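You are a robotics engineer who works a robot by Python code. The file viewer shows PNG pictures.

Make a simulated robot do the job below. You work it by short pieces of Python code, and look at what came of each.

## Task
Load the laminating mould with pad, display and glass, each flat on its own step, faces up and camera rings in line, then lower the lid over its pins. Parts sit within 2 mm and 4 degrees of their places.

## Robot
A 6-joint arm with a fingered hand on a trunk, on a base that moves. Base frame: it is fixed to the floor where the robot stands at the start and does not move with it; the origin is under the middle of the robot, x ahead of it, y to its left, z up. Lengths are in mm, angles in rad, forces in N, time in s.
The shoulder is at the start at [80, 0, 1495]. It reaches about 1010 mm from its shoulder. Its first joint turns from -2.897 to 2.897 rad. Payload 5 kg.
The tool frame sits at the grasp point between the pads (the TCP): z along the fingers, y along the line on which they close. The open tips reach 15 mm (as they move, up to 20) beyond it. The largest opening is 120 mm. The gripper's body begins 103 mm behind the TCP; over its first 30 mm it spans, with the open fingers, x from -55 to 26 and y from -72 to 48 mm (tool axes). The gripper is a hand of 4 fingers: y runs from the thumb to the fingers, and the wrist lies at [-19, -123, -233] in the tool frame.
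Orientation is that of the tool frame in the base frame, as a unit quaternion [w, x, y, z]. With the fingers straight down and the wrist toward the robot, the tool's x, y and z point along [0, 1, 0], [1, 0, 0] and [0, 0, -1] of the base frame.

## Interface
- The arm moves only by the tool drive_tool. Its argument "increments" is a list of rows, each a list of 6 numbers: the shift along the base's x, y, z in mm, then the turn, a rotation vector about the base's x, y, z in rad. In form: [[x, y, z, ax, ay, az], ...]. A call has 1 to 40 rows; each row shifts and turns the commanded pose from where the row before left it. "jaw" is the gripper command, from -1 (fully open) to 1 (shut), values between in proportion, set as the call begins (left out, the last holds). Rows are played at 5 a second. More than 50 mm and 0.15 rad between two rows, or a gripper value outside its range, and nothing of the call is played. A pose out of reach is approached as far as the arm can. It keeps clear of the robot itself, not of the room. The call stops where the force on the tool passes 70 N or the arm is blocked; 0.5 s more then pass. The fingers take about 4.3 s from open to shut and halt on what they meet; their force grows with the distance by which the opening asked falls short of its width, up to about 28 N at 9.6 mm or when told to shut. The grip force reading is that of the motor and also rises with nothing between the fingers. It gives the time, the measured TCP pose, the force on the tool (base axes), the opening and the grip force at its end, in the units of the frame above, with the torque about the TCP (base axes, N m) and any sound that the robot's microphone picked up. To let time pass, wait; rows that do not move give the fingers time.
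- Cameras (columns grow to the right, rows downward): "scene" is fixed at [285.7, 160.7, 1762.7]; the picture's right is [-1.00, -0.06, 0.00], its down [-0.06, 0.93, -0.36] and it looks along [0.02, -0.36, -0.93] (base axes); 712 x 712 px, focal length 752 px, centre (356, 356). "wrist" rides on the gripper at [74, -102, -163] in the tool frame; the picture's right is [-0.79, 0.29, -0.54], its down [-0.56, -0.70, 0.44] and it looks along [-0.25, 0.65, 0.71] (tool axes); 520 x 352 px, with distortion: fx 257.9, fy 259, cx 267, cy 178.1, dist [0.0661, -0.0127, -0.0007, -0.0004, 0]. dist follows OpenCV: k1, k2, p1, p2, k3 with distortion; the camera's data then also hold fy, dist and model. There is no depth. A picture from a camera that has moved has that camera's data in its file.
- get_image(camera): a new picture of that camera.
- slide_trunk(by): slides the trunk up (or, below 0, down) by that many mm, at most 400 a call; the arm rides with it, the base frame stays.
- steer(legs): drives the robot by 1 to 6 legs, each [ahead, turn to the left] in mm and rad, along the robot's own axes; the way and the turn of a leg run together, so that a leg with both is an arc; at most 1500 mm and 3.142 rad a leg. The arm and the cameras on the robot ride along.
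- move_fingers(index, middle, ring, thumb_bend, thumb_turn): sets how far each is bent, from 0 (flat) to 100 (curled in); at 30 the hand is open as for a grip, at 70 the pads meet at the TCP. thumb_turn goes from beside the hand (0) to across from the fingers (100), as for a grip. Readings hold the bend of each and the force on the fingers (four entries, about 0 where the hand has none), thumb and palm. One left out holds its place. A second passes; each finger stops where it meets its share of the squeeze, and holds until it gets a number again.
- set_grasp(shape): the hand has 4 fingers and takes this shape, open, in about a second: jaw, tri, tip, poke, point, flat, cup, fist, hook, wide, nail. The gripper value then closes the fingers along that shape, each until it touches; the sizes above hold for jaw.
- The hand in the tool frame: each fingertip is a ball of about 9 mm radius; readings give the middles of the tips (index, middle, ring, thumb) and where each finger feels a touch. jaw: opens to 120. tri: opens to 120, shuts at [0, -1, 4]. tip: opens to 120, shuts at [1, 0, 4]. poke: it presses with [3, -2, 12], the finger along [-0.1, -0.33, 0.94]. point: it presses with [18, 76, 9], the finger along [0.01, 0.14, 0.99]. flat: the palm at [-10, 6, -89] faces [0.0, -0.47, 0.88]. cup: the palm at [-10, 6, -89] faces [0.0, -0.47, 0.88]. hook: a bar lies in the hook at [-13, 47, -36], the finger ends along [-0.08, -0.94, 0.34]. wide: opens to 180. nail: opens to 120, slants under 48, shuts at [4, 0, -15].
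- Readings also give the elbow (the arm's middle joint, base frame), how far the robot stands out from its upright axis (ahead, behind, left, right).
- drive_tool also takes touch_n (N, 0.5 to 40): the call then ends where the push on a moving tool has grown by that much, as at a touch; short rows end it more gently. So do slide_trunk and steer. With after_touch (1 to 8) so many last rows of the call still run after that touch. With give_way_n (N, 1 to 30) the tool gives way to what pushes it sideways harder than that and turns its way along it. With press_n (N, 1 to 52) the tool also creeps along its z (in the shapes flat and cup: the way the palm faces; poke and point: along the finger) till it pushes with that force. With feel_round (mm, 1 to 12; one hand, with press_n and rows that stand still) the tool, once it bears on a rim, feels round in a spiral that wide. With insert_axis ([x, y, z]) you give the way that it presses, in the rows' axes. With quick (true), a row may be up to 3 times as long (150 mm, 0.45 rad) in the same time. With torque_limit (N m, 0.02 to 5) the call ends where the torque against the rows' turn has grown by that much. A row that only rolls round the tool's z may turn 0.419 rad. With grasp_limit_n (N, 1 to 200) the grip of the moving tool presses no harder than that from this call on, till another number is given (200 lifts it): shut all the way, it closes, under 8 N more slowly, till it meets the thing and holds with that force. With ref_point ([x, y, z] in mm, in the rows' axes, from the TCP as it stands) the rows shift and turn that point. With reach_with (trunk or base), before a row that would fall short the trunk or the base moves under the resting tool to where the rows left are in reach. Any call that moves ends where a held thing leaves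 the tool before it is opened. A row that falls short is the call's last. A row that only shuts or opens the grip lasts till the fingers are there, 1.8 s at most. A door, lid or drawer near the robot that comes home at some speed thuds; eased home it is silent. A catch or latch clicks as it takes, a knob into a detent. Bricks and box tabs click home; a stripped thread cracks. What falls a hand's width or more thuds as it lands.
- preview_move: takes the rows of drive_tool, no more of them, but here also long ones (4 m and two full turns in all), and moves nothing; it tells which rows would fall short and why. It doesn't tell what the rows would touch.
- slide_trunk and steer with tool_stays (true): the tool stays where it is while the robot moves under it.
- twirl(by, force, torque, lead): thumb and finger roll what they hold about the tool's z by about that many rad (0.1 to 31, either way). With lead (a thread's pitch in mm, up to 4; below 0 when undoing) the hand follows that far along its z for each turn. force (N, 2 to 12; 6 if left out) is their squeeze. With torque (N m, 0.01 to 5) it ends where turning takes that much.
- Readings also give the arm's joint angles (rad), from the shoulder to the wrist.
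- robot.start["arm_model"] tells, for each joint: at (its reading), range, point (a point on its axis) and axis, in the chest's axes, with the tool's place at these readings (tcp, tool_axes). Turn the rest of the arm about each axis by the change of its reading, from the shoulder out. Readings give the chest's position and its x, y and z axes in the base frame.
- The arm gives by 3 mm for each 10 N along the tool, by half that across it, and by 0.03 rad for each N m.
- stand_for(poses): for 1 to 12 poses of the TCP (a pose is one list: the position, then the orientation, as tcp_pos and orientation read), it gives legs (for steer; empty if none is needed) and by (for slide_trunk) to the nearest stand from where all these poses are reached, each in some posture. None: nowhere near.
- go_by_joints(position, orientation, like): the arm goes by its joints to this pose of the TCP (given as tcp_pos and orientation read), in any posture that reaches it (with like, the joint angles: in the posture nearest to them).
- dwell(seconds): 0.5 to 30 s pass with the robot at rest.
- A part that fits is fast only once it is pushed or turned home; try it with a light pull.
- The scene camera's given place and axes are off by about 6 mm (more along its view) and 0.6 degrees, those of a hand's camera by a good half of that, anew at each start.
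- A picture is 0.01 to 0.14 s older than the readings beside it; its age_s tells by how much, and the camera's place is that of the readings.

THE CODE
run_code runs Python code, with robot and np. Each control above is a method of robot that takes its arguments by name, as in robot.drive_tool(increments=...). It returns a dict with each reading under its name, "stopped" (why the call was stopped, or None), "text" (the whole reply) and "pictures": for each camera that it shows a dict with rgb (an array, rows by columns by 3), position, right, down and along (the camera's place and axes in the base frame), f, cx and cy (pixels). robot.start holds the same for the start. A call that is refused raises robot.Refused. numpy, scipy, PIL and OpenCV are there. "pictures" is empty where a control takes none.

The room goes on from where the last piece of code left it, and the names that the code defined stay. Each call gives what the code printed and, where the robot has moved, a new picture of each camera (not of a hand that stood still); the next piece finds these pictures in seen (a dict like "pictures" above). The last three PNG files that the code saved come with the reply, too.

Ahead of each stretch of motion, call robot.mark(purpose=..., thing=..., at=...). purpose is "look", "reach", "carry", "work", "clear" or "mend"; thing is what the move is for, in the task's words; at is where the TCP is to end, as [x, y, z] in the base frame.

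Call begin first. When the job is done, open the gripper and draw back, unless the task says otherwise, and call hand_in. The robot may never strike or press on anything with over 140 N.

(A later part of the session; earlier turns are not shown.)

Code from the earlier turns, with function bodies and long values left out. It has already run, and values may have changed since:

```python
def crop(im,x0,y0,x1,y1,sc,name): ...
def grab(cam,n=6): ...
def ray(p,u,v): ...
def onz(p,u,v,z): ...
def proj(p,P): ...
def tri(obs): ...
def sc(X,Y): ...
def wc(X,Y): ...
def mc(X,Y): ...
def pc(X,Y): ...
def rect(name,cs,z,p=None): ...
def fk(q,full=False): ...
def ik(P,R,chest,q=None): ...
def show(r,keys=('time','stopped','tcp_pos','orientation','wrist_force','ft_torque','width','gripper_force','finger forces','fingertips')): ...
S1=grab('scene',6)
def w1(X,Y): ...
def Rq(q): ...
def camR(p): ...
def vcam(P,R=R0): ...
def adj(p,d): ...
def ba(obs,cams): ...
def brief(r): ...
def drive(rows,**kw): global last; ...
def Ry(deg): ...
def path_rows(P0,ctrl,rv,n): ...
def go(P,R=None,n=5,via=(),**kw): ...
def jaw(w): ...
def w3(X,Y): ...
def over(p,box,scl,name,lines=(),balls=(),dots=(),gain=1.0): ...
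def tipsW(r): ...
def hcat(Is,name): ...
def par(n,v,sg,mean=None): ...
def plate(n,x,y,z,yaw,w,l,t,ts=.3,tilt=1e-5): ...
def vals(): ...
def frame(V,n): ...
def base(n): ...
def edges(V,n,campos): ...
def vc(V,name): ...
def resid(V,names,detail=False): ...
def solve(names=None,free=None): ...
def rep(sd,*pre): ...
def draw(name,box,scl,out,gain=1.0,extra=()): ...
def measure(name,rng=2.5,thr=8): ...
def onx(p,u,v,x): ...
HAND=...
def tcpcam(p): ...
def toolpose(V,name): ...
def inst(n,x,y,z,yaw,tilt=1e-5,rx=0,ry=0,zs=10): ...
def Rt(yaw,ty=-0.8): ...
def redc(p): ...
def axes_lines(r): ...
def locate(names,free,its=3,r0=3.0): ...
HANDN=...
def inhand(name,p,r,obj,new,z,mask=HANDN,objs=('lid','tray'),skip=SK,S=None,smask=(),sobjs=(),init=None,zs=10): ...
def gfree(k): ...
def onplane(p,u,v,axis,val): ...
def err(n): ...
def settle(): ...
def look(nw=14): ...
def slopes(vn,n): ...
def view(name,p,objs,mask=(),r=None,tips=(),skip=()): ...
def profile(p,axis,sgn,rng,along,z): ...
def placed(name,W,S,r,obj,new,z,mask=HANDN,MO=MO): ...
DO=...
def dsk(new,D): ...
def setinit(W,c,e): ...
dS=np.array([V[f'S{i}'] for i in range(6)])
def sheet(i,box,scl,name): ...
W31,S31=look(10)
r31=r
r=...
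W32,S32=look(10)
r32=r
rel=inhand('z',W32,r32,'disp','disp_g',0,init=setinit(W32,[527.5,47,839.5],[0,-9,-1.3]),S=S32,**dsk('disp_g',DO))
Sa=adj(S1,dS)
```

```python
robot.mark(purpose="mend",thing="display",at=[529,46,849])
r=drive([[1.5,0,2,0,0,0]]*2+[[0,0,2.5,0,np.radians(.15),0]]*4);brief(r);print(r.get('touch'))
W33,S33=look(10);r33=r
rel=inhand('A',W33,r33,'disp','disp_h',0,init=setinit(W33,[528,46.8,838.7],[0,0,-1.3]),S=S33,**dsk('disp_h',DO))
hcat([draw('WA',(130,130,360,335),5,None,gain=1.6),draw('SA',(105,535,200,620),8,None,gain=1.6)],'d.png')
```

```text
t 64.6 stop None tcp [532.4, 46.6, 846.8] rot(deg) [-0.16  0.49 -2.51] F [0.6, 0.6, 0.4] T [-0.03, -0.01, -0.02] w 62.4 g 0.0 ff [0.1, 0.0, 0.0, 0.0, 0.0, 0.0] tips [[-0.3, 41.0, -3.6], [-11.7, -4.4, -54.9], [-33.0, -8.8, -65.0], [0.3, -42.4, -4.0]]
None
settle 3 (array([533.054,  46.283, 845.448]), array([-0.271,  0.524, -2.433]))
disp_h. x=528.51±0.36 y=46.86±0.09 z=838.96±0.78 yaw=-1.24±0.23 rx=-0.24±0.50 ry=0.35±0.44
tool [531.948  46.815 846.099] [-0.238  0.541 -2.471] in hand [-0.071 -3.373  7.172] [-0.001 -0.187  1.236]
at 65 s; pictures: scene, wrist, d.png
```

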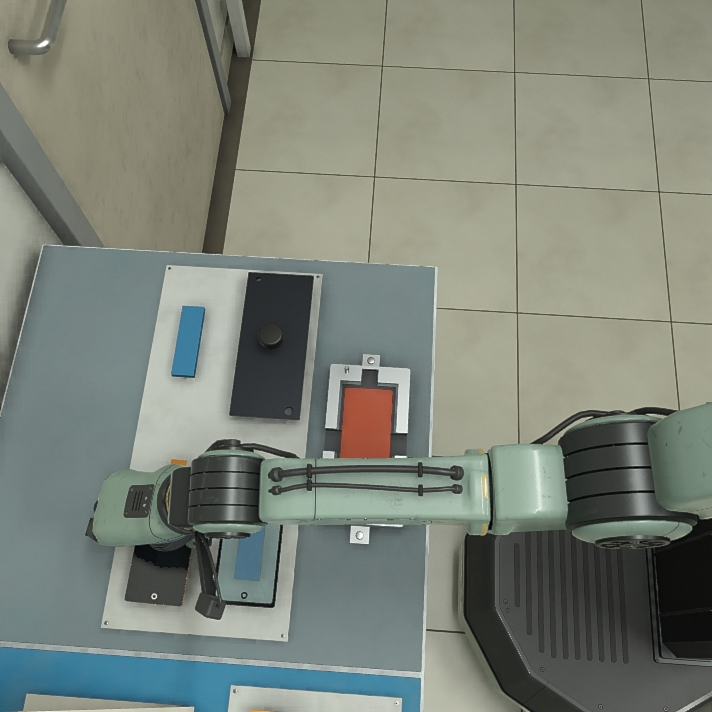

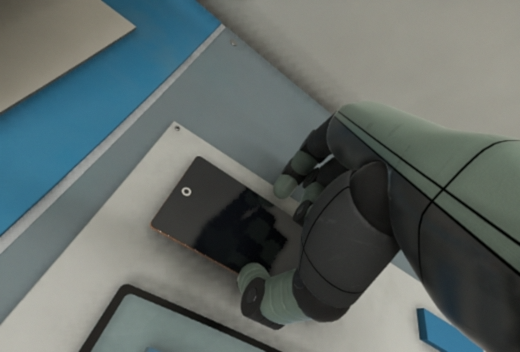

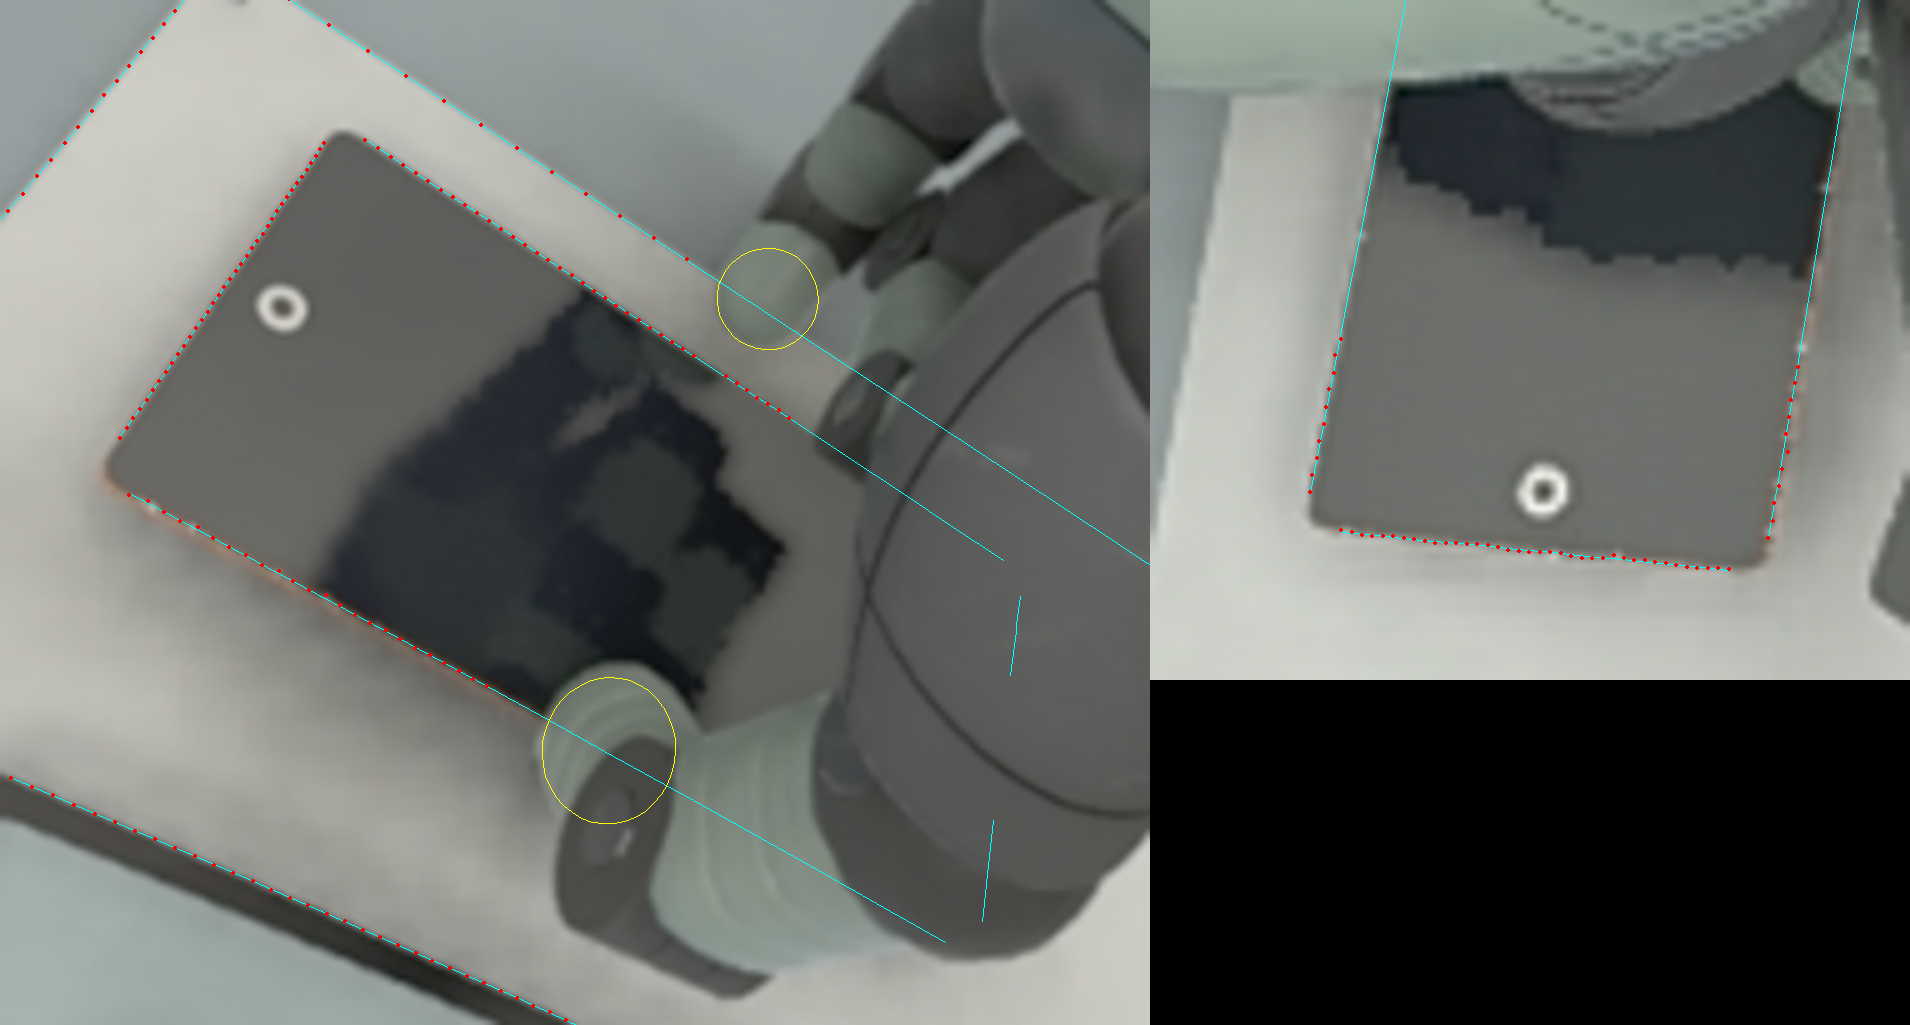

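```python
r=drive([[-1.05,-.25,0,0,np.radians(.1),np.radians(.3)]]*4+[[0,0,-1.2,0,0,0]]*2,jaw=jaw(59.3));brief(r);print(r.get('touch'))
W34,S34=look(10);r34=r
HANDN=HANDN+[[(232,285),(236,255),(270,250),(290,290),(290,342),(236,330)]]
DO['mask']=HAND+HANDN
rel=inhand('B',W34,r34,'disp','disp_i',0,init=setinit(W34,[528.5,46.8,838.7],[0,0,-1.3]),S=S34,**dsk('disp_i',DO))
hcat([draw('WB',(130,130,360,345),5,None,gain=1.6)],'d.png')
```

```text
t 66.1 stop None tcp [528.6, 45.1, 844.4] rot(deg) [-0.32  0.97 -1.13] F [0.1, 0.0, -1.0] T [0.05, 0.02, 0.03] w 59.4 g 0.0 ff [0.0, 0.0, 0.0, 0.1, 0.1, 0.0] tips [[0.0, 40.0, -4.2], [-11.7, -4.4, -54.9], [-33.0, -8.8, -65.0], [0.9, -40.0, -6.9]]
None
settle 3 (array([529.26 ,  45.456, 845.799]), array([-0.309,  1.035, -1.121]))
disp_i. x=528.48±0.35 y=46.83±0.09 z=839.13±0.73 yaw=-1.21±0.23 rx=-0.17±0.52 ry=0.56±0.39
tool [528.119  45.623 845.418] [-0.3    1.065 -1.124] in hand [1.252 0.455 6.276] [ 0.142 -0.5   -0.082]
at 66 s; pictures: scene, wrist, d.png
```

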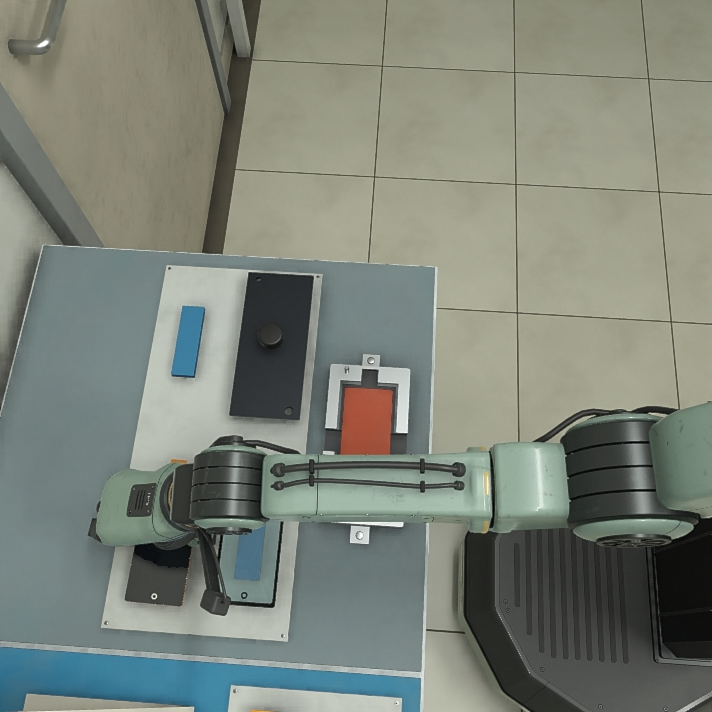

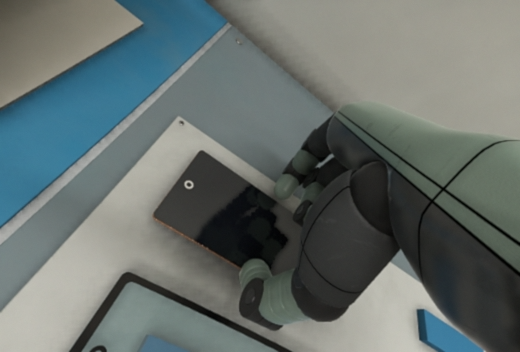

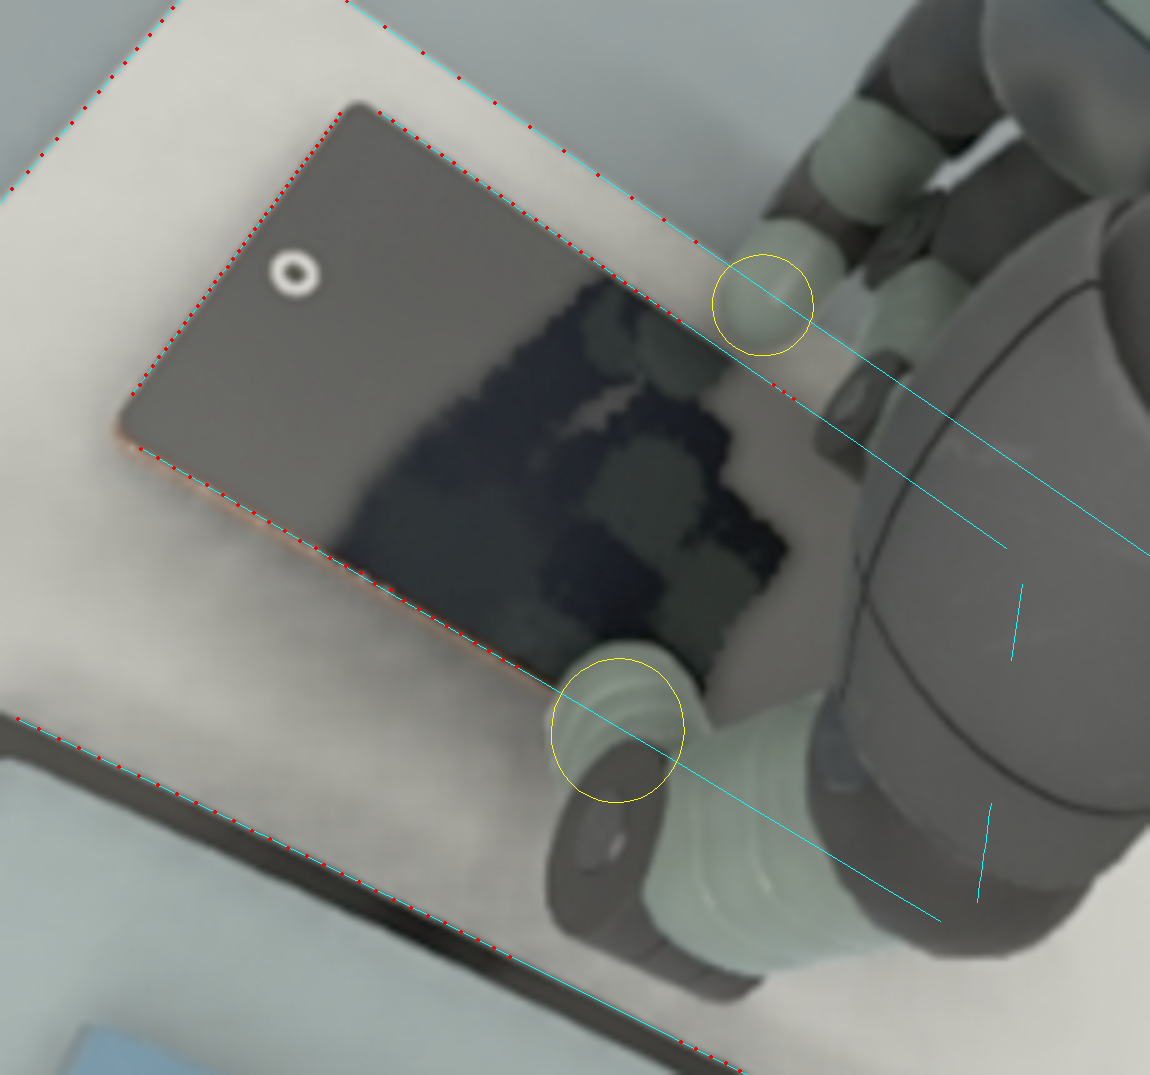

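```python
r=drive([[-.6,0,0,np.radians(.1),np.radians(-.2),0]]*3+[[0,0,-1.2,0,0,0]]*2,jaw=jaw(56.3));brief(r);print(r.get('touch'))
W35,S35=look(10);r35=r
rel=inhand('C',W35,r35,'disp','disp_j',0,init=setinit(W35,[528.5,46.8,838.7],[0,0,-1.3]),S=S35,**dsk('disp_j',DO))
hcat([draw('WC',(130,130,360,345),5,None,gain=1.6)],'d.png')
```

```text
t 67.6 stop None tcp [526.1, 45.1, 844.0] rot(deg) [ 0.4   0.57 -1.05] F [-0.1, 0.0, 0.7] T [-0.03, -0.03, -0.02] w 56.6 g 0.0 ff [0.1, 0.0, 0.0, 0.0, 0.0, 0.0] tips [[1.6, 36.0, -7.8], [-11.4, -4.5, -59.0], [-33.0, -9.1, -69.1], [0.9, -37.0, -9.1]]
None
settle 3 (array([526.485,  44.9  , 843.248]), array([ 0.261,  0.576, -1.05 ]))
disp_j. x=528.44±0.33 y=46.85±0.09 z=839.18±0.69 yaw=-1.19±0.23 rx=-0.11±0.54 ry=0.69±0.35
tool [525.139  45.399 843.609] [ 0.283  0.597 -1.081] in hand [1.49  3.322 4.398] [-0.389  0.088 -0.112]
at 68 s; pictures: scene, wrist, d.png
```

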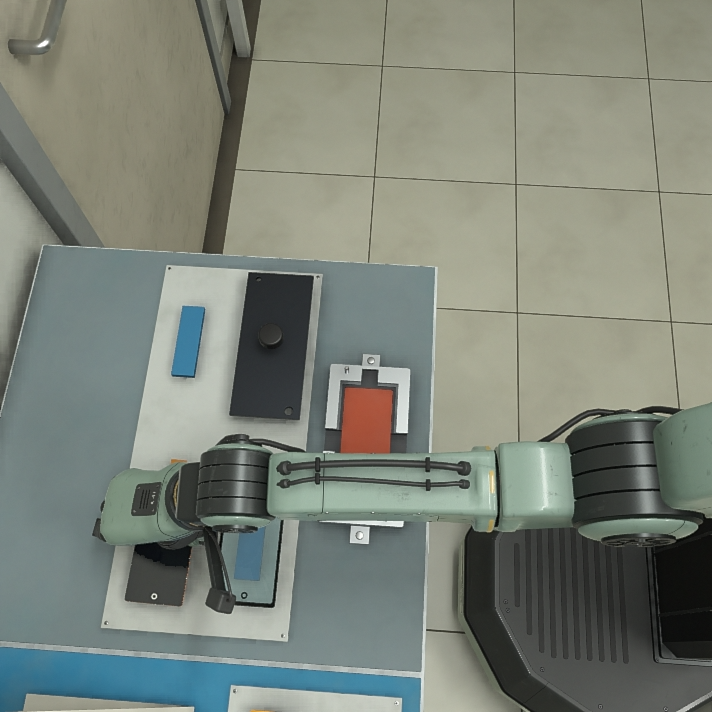

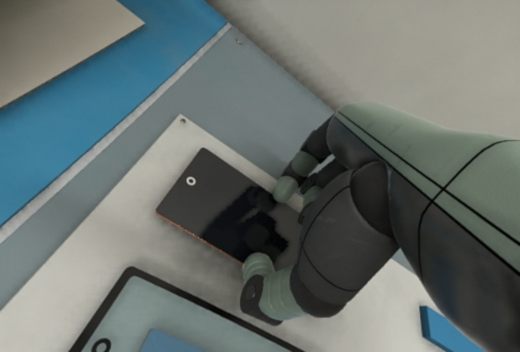

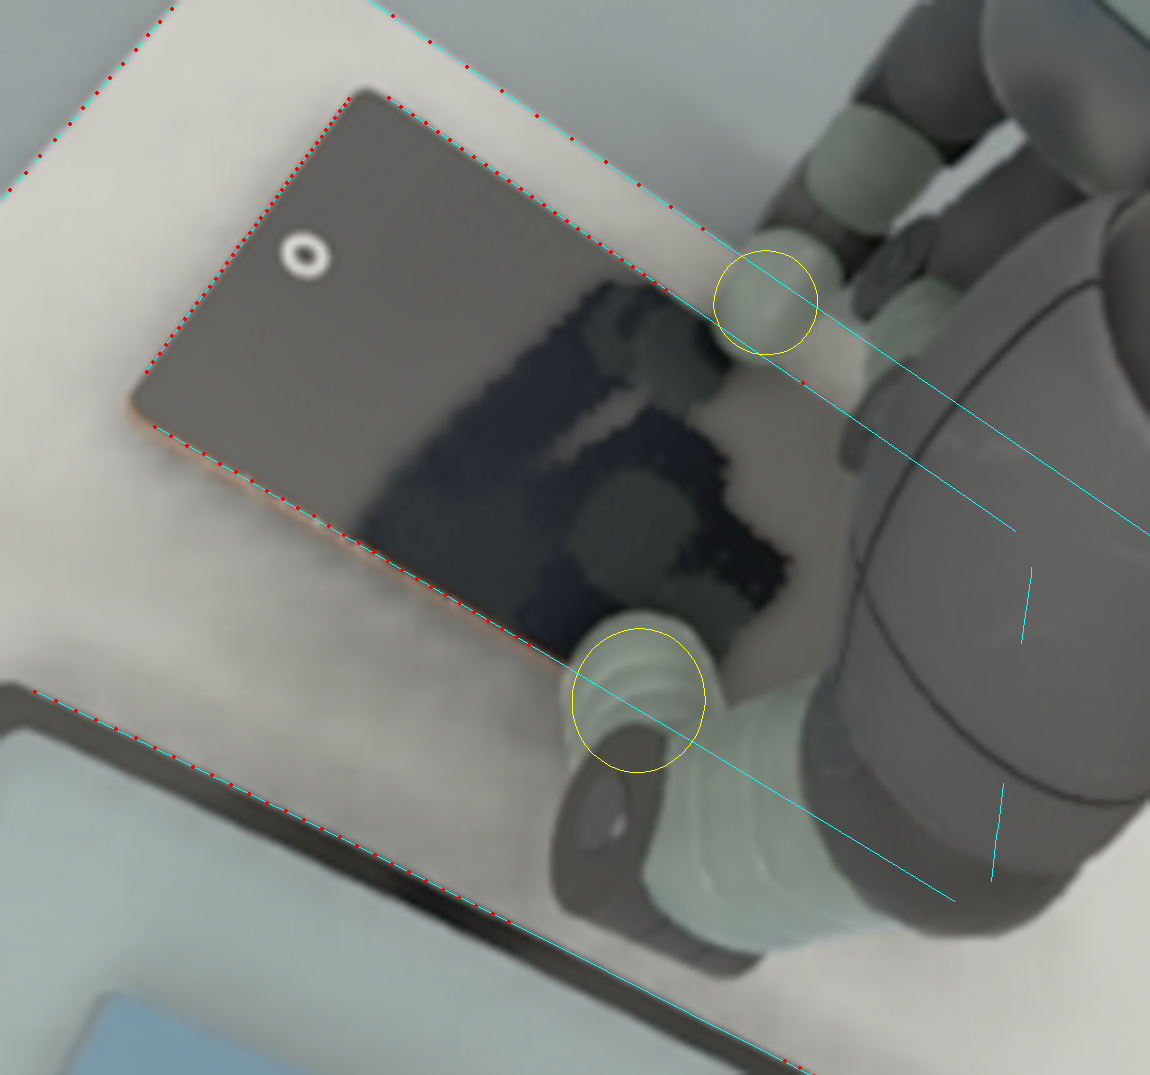

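```python
r=last=robot.dwell(seconds=0.5);brief(r);print(r['bend'],r.get('mean force'))
W36,S36=look(10);r36=r
hcat([over(p,(220,140,340,345),5,None,gain=1.6) for p in (W34,W35,W36)],'d.png')
```

```text
t 68.1 stop None tcp [526.2, 44.9, 843.8] rot(deg) [ 0.4   0.57 -1.05] F [-0.2, -0.1, 0.6] T [0.04, -0.02, -0.03] w 56.0 g 0.0 ff [0.0, 0.0, 0.0, 0.0, 0.0, 0.1] tips [[0.7, 37.4, -7.5], [-10.6, -3.8, -55.3], [-33.7, -8.9, -66.2], [1.6, -38.0, -9.1]]
[57.0, 93.0, 95.0, 41.0, 100.0] [-0.25, -0.14, -0.09]
settle 3 (array([526.605,  44.698, 843.061]), array([ 0.26 ,  0.569, -1.05 ]))
at 68 s; pictures: scene, wrist, d.png
```

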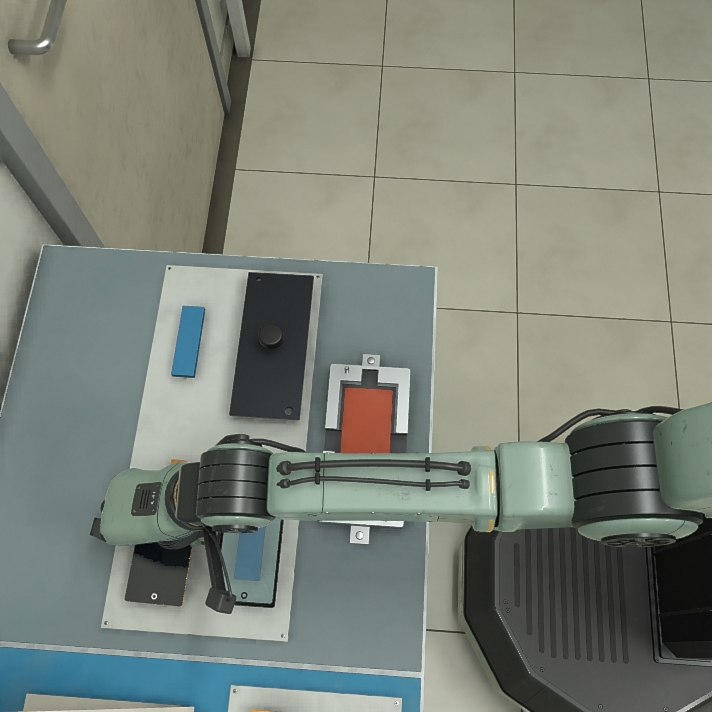

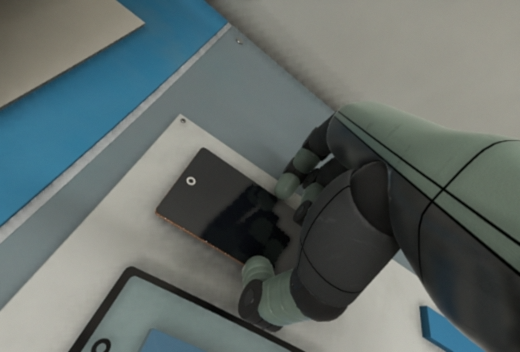

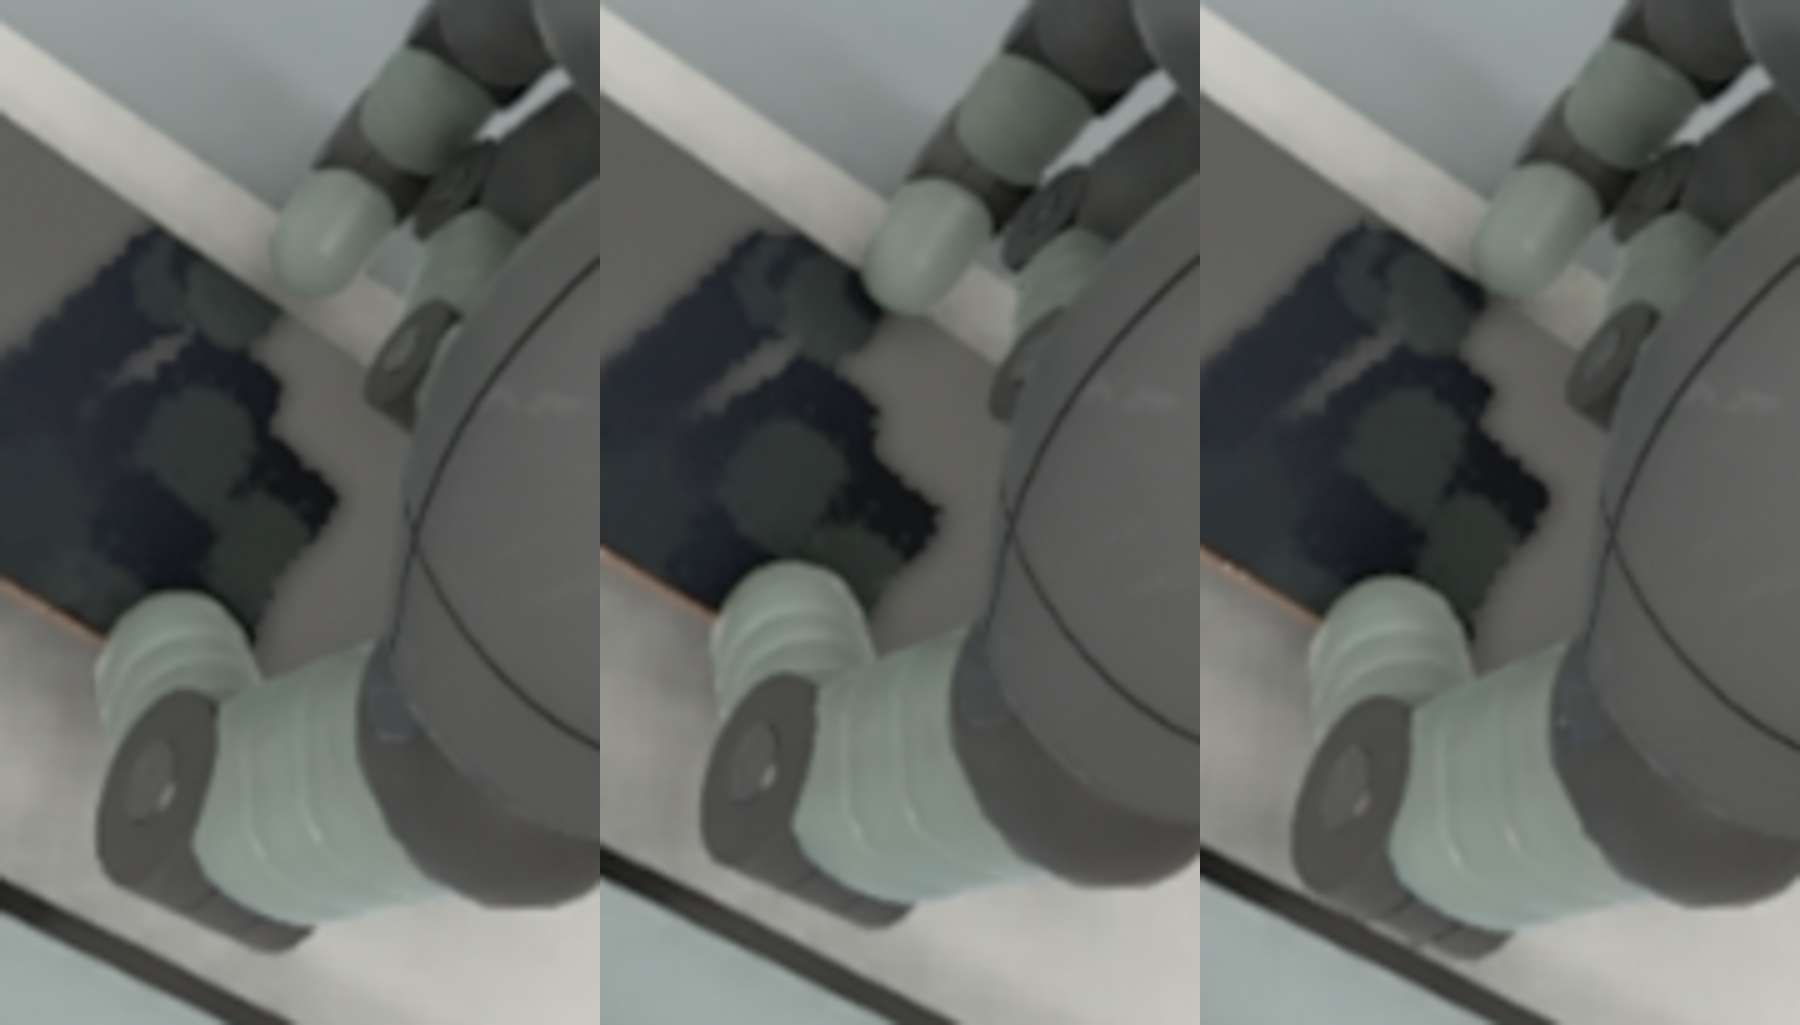

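```python
r=drive([[.9,0,0,0,0,0]]*2+[[0]*6]*3,jaw=jaw(59.0));brief(r);print(r.get('touch'))
W37,S37=look(10);r37=r
rel=inhand('D',W37,r37,'disp','disp_k',0,init=setinit(W37,[528.5,46.8,838.7],[0,0,-1.3]),S=S37,**dsk('disp_k',DO))
hcat([over(p,(220,140,340,345),5,None,gain=1.6) for p in (W34,W37,W36)],'d.png')
```

```text
t 69.2 stop None tcp [527.3, 46.3, 842.3] rot(deg) [ 0.4   0.57 -1.05] F [-0.3, -0.3, -0.4] T [-0.02, 0.04, -0.01] w 58.0 g 0.0 ff [0.1, 0.0, 0.0, 0.0, 0.1, 0.0] tips [[1.0, 37.7, -5.6], [-10.6, -3.8, -55.3], [-33.7, -8.9, -66.2], [1.0, -40.4, -6.9]]
None
settle 3 (array([527.64 ,  45.694, 841.793]), array([ 0.361,  0.533, -1.102]))
disp_k. x=528.49±0.33 y=46.83±0.09 z=838.97±0.69 yaw=-1.16±0.23 rx=0.08682±0.5 ry=0.72±0.36
tool [526.861  45.472 842.494] [ 0.353  0.539 -1.093] in hand [1.365 1.631 3.514] [-0.26   0.173 -0.069]
at 69 s; pictures: scene, wrist, d.png
```

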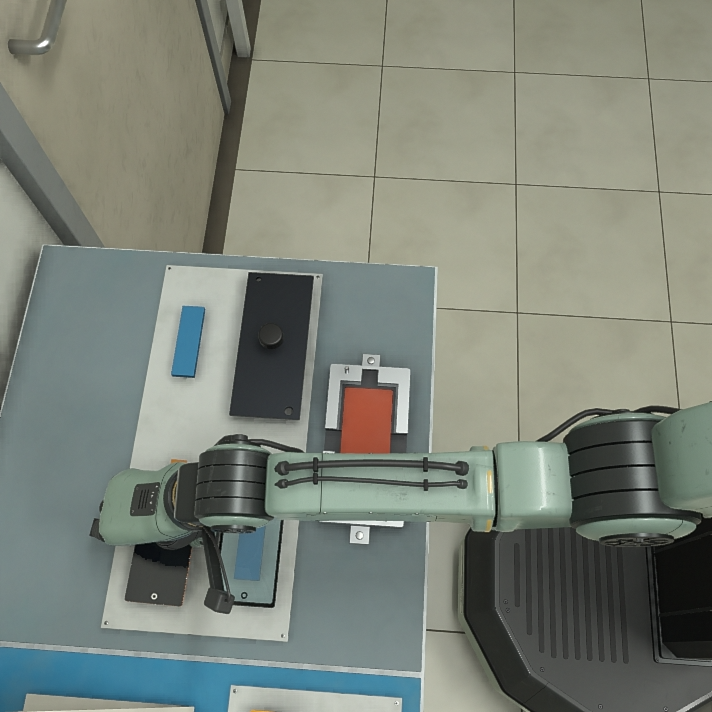

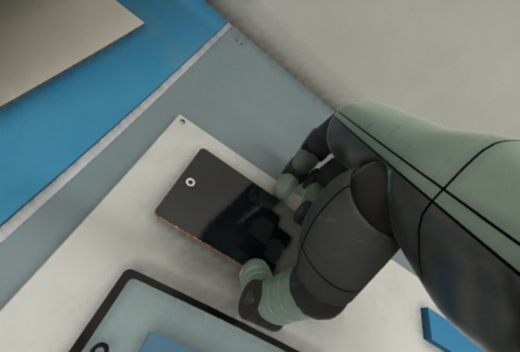

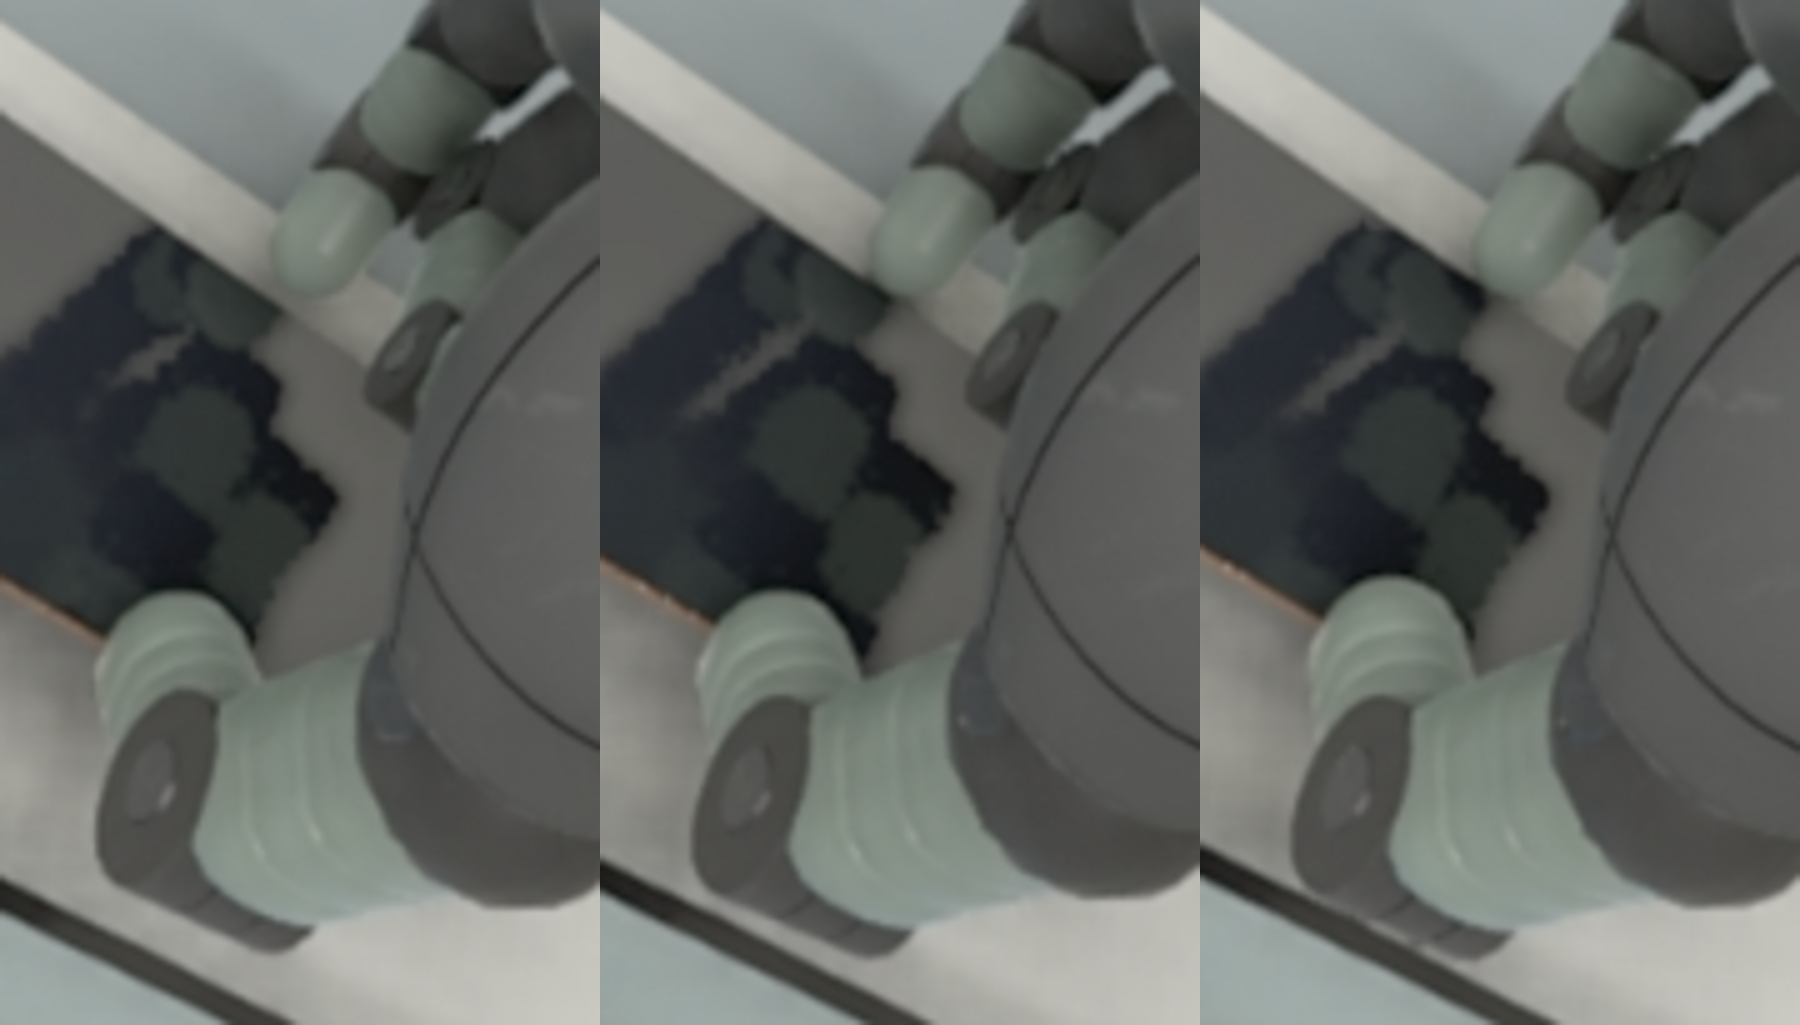

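```python
r=drive([[0.1,0,-.8,0,0,0]]*5+[[0]*6]*2,touch_n=2);brief(r);print(r.get('touch'),r.get('mean force'))
W38,S38=look(10);r38=r
rel=inhand('E',W38,r38,'disp','disp_l',0,init=setinit(W38,[528.5,46.8,838.7],[0,0,-1.3]),S=S38,**dsk('disp_l',DO))
hcat([over(p,(140,130,350,345),4,None,gain=1.6) for p in (W37,W38)],'d.png')
```

```text
t 70.9 stop None tcp [528.6, 45.1, 837.6] rot(deg) [ 0.4   0.4  -1.05] F [0.3, 0.2, 0.1] T [0.02, -0.02, 0.02] w 58.3 g 0.0 ff [0.8, 0.1, 0.0, 0.0, 0.3, 0.0] tips [[1.0, 37.7, -5.6], [-10.6, -3.8, -55.3], [-33.7, -8.9, -66.2], [1.0, -40.4, -6.9]]
[[1.1, 34.6, 0.7], None, None, [1.4, -35.9, 1.0]] [0.51, -0.2, 0.88]
settle 3 (array([527.919,  45.992, 838.232]), array([ 0.3  ,  0.499, -1.117]))
disp_l. x=528.15±0.33 y=46.81±0.09 z=838.69±0.71 yaw=-1.16±0.23 rx=0.06357±0.6 ry=0.59±0.36
tool [527.706  45.57  838.325] [ 0.292  0.519 -1.092] in hand [ 1.251  0.413 -0.362] [-0.223  0.063 -0.071]
at 71 s; pictures: scene, wrist, d.png
```

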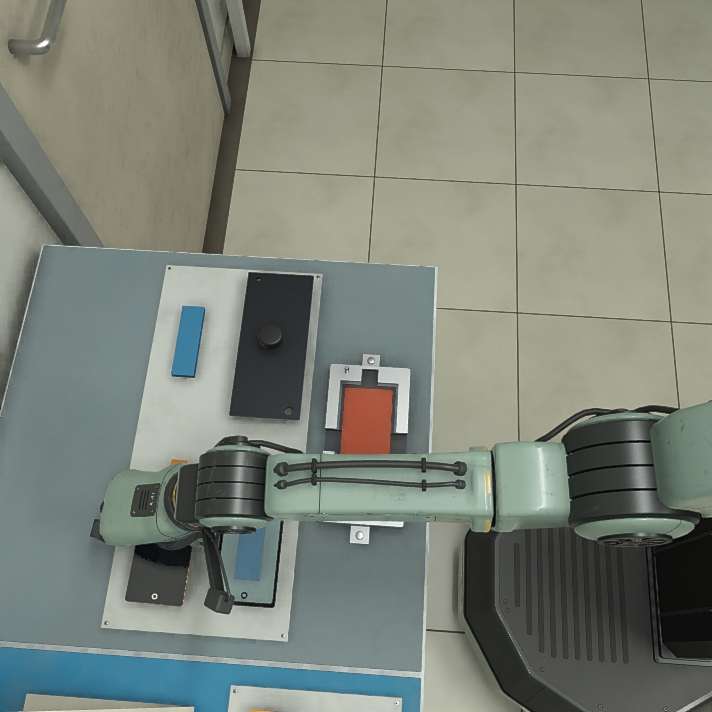

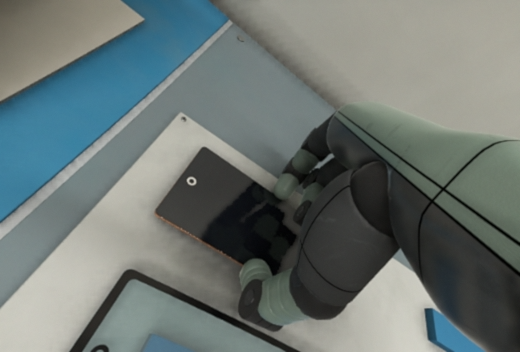

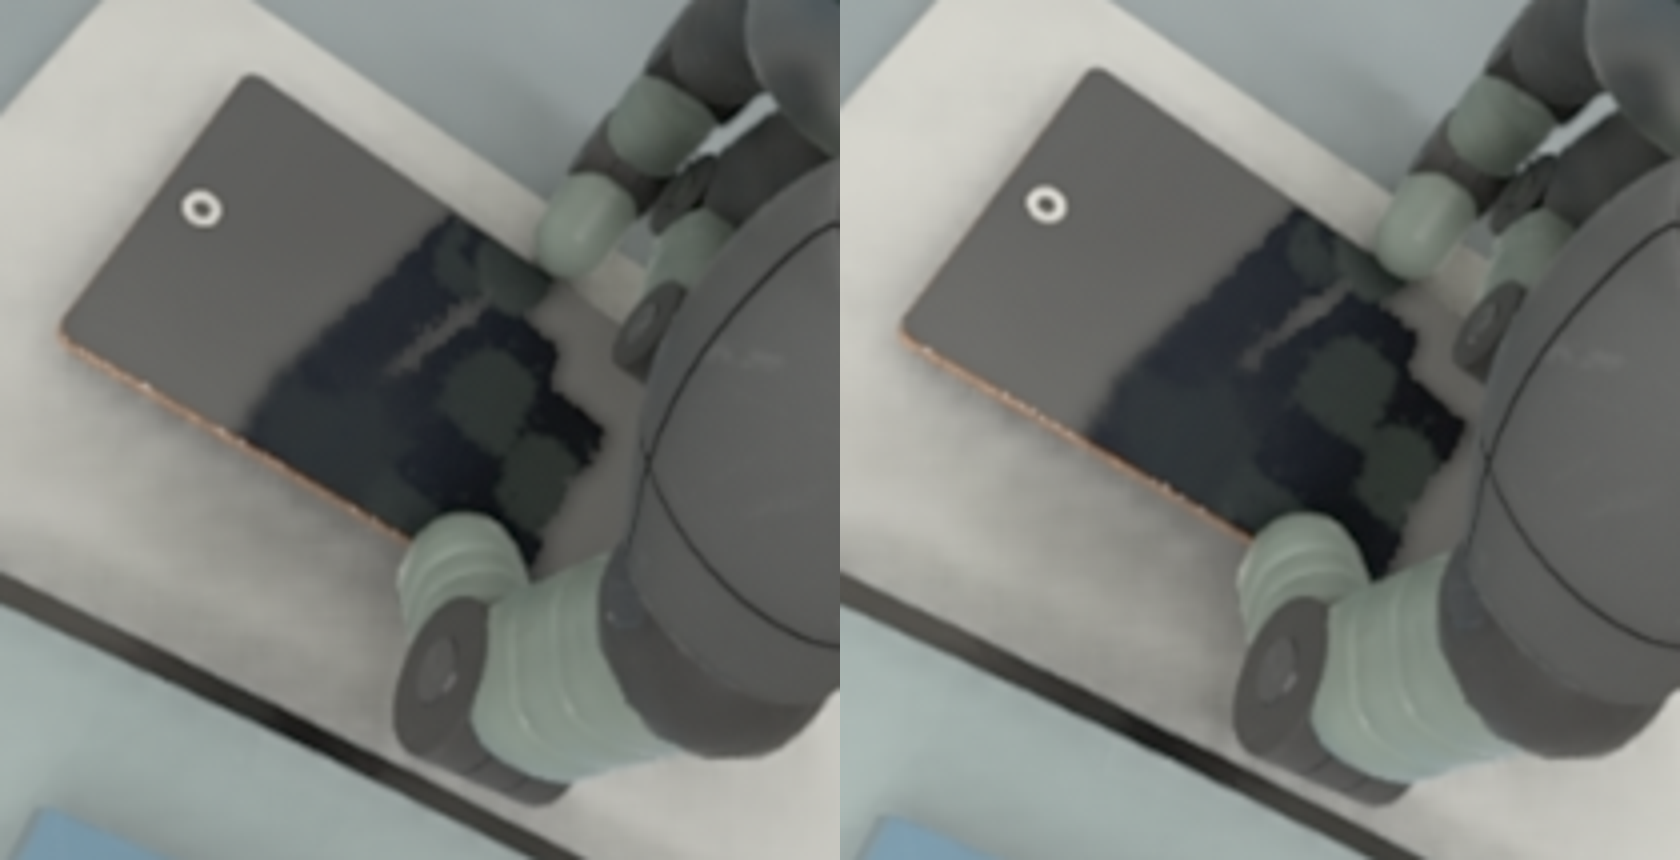

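```python
r=drive([[0]*6]*4,jaw=jaw(54),grasp_limit_n=5);brief(r);print(r.get('touch'),r.get('mean force'))
W39,S39=look(10);r39=r
rel=inhand('F',W39,r39,'disp','disp_m',0,init=setinit(W39,[528.3,46.8,838.7],[0,0,-1.2]),S=S39,**dsk('disp_m',DO))
hcat([over(p,(140,130,350,345),4,None,gain=1.6) for p in (W38,W39)],'d.png')
```

```text
t 72.1 stop None tcp [528.6, 45.1, 837.9] rot(deg) [ 0.4   0.57 -1.05] F [-0.3, 0.2, 0.1] T [0.0, 0.01, -0.01] w 57.6 g 5.2 ff [4.0, 0.0, 0.0, 0.0, 3.3, 0.0] tips [[0.5, 37.0, -7.0], [-11.2, -4.4, -66.1], [-32.0, -7.2, -73.7], [0.4, -38.2, -7.9]]
[[-4.5, 34.4, 2.3], None, None, [-1.4, -35.4, 4.3]] [0.2, -0.01, 1.1]
settle 3 (array([527.924,  46.073, 838.584]), array([ 0.297,  0.528, -1.124]))
disp_m. x=527.87±0.34 y=46.73±0.09 z=838.62±0.72 yaw=-1.24±0.23 rx=0.06096±0.6 ry=0.42±0.36
tool [527.733  45.663 838.61 ] [ 0.291  0.547 -1.117] in hand [ 1.07   0.121 -0.003] [-0.224 -0.129 -0.124]
at 72 s; pictures: scene, wrist, d.png
```

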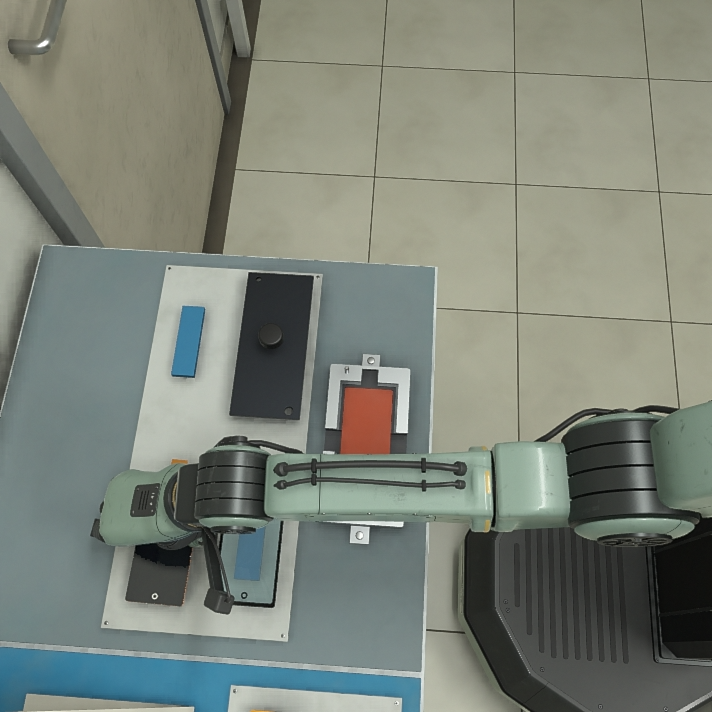

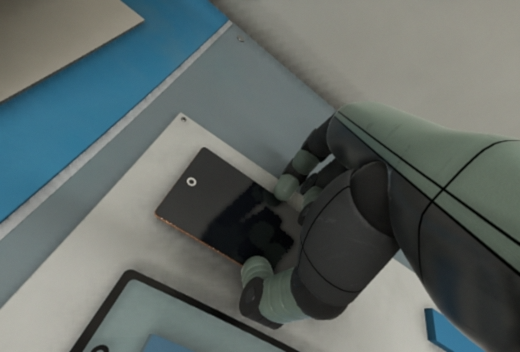

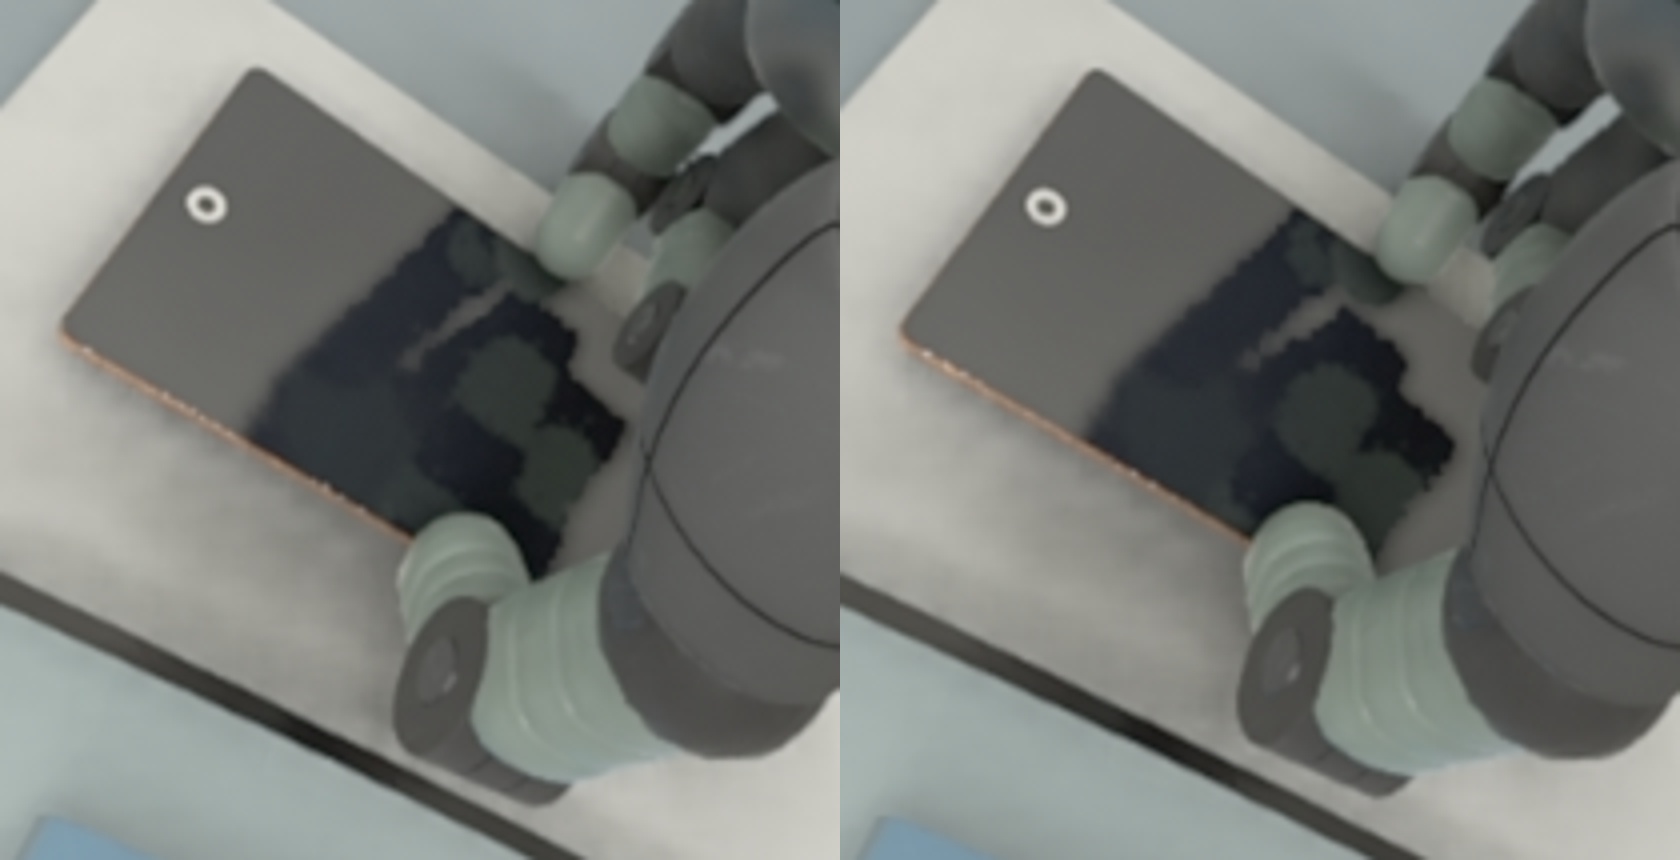

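```python
robot.mark(purpose="carry",thing="display",at=[295,-88,838])
r=drive([[.8,0,1.5,0,0,0],[.8,0,2,0,0,0],[.5,0,2.5,0,0,0],[0,0,2,0,0,0]]);brief(r);print(r.get('touch'))
W40,S40=look(10);r40=r
rel=inhand('G',W40,r40,'disp','disp_n',0,init=rel,S=S40,**dsk('disp_n',DO))
hcat([over(p,(140,130,350,345),4,None,gain=1.6) for p in (W39,W40)],'d.png')
```

```text
t 73.2 stop None tcp [530.6, 44.8, 846.2] rot(deg) [ 0.4   0.57 -1.05] F [0.2, -0.3, -0.2] T [-0.05, 0.01, 0.01] w 57.6 g 5.0 ff [3.0, 0.1, 0.0, 0.0, 3.9, 0.0] tips [[0.9, 35.9, -6.4], [-10.9, -2.2, -66.7], [-33.2, -5.9, -76.4], [0.4, -38.2, -7.9]]
[[-5.1, 34.2, 2.2], None, None, [1.0, -35.2, 3.3]]
settle 3 (array([531.458,  46.049, 845.369]), array([ 0.299,  0.535, -1.083]))
disp_n. x=530.14±0.33 y=46.77±0.10 z=846.18±0.73 yaw=-1.39±0.23 rx=-2.25±0.59 ry=1.12±0.36
tool [530.336  45.647 845.764] [ 0.294  0.554 -1.077] in hand [ 1.122 -0.218 -0.412] [-2.535  0.563 -0.314]
at 73 s; pictures: scene, wrist, d.png
```

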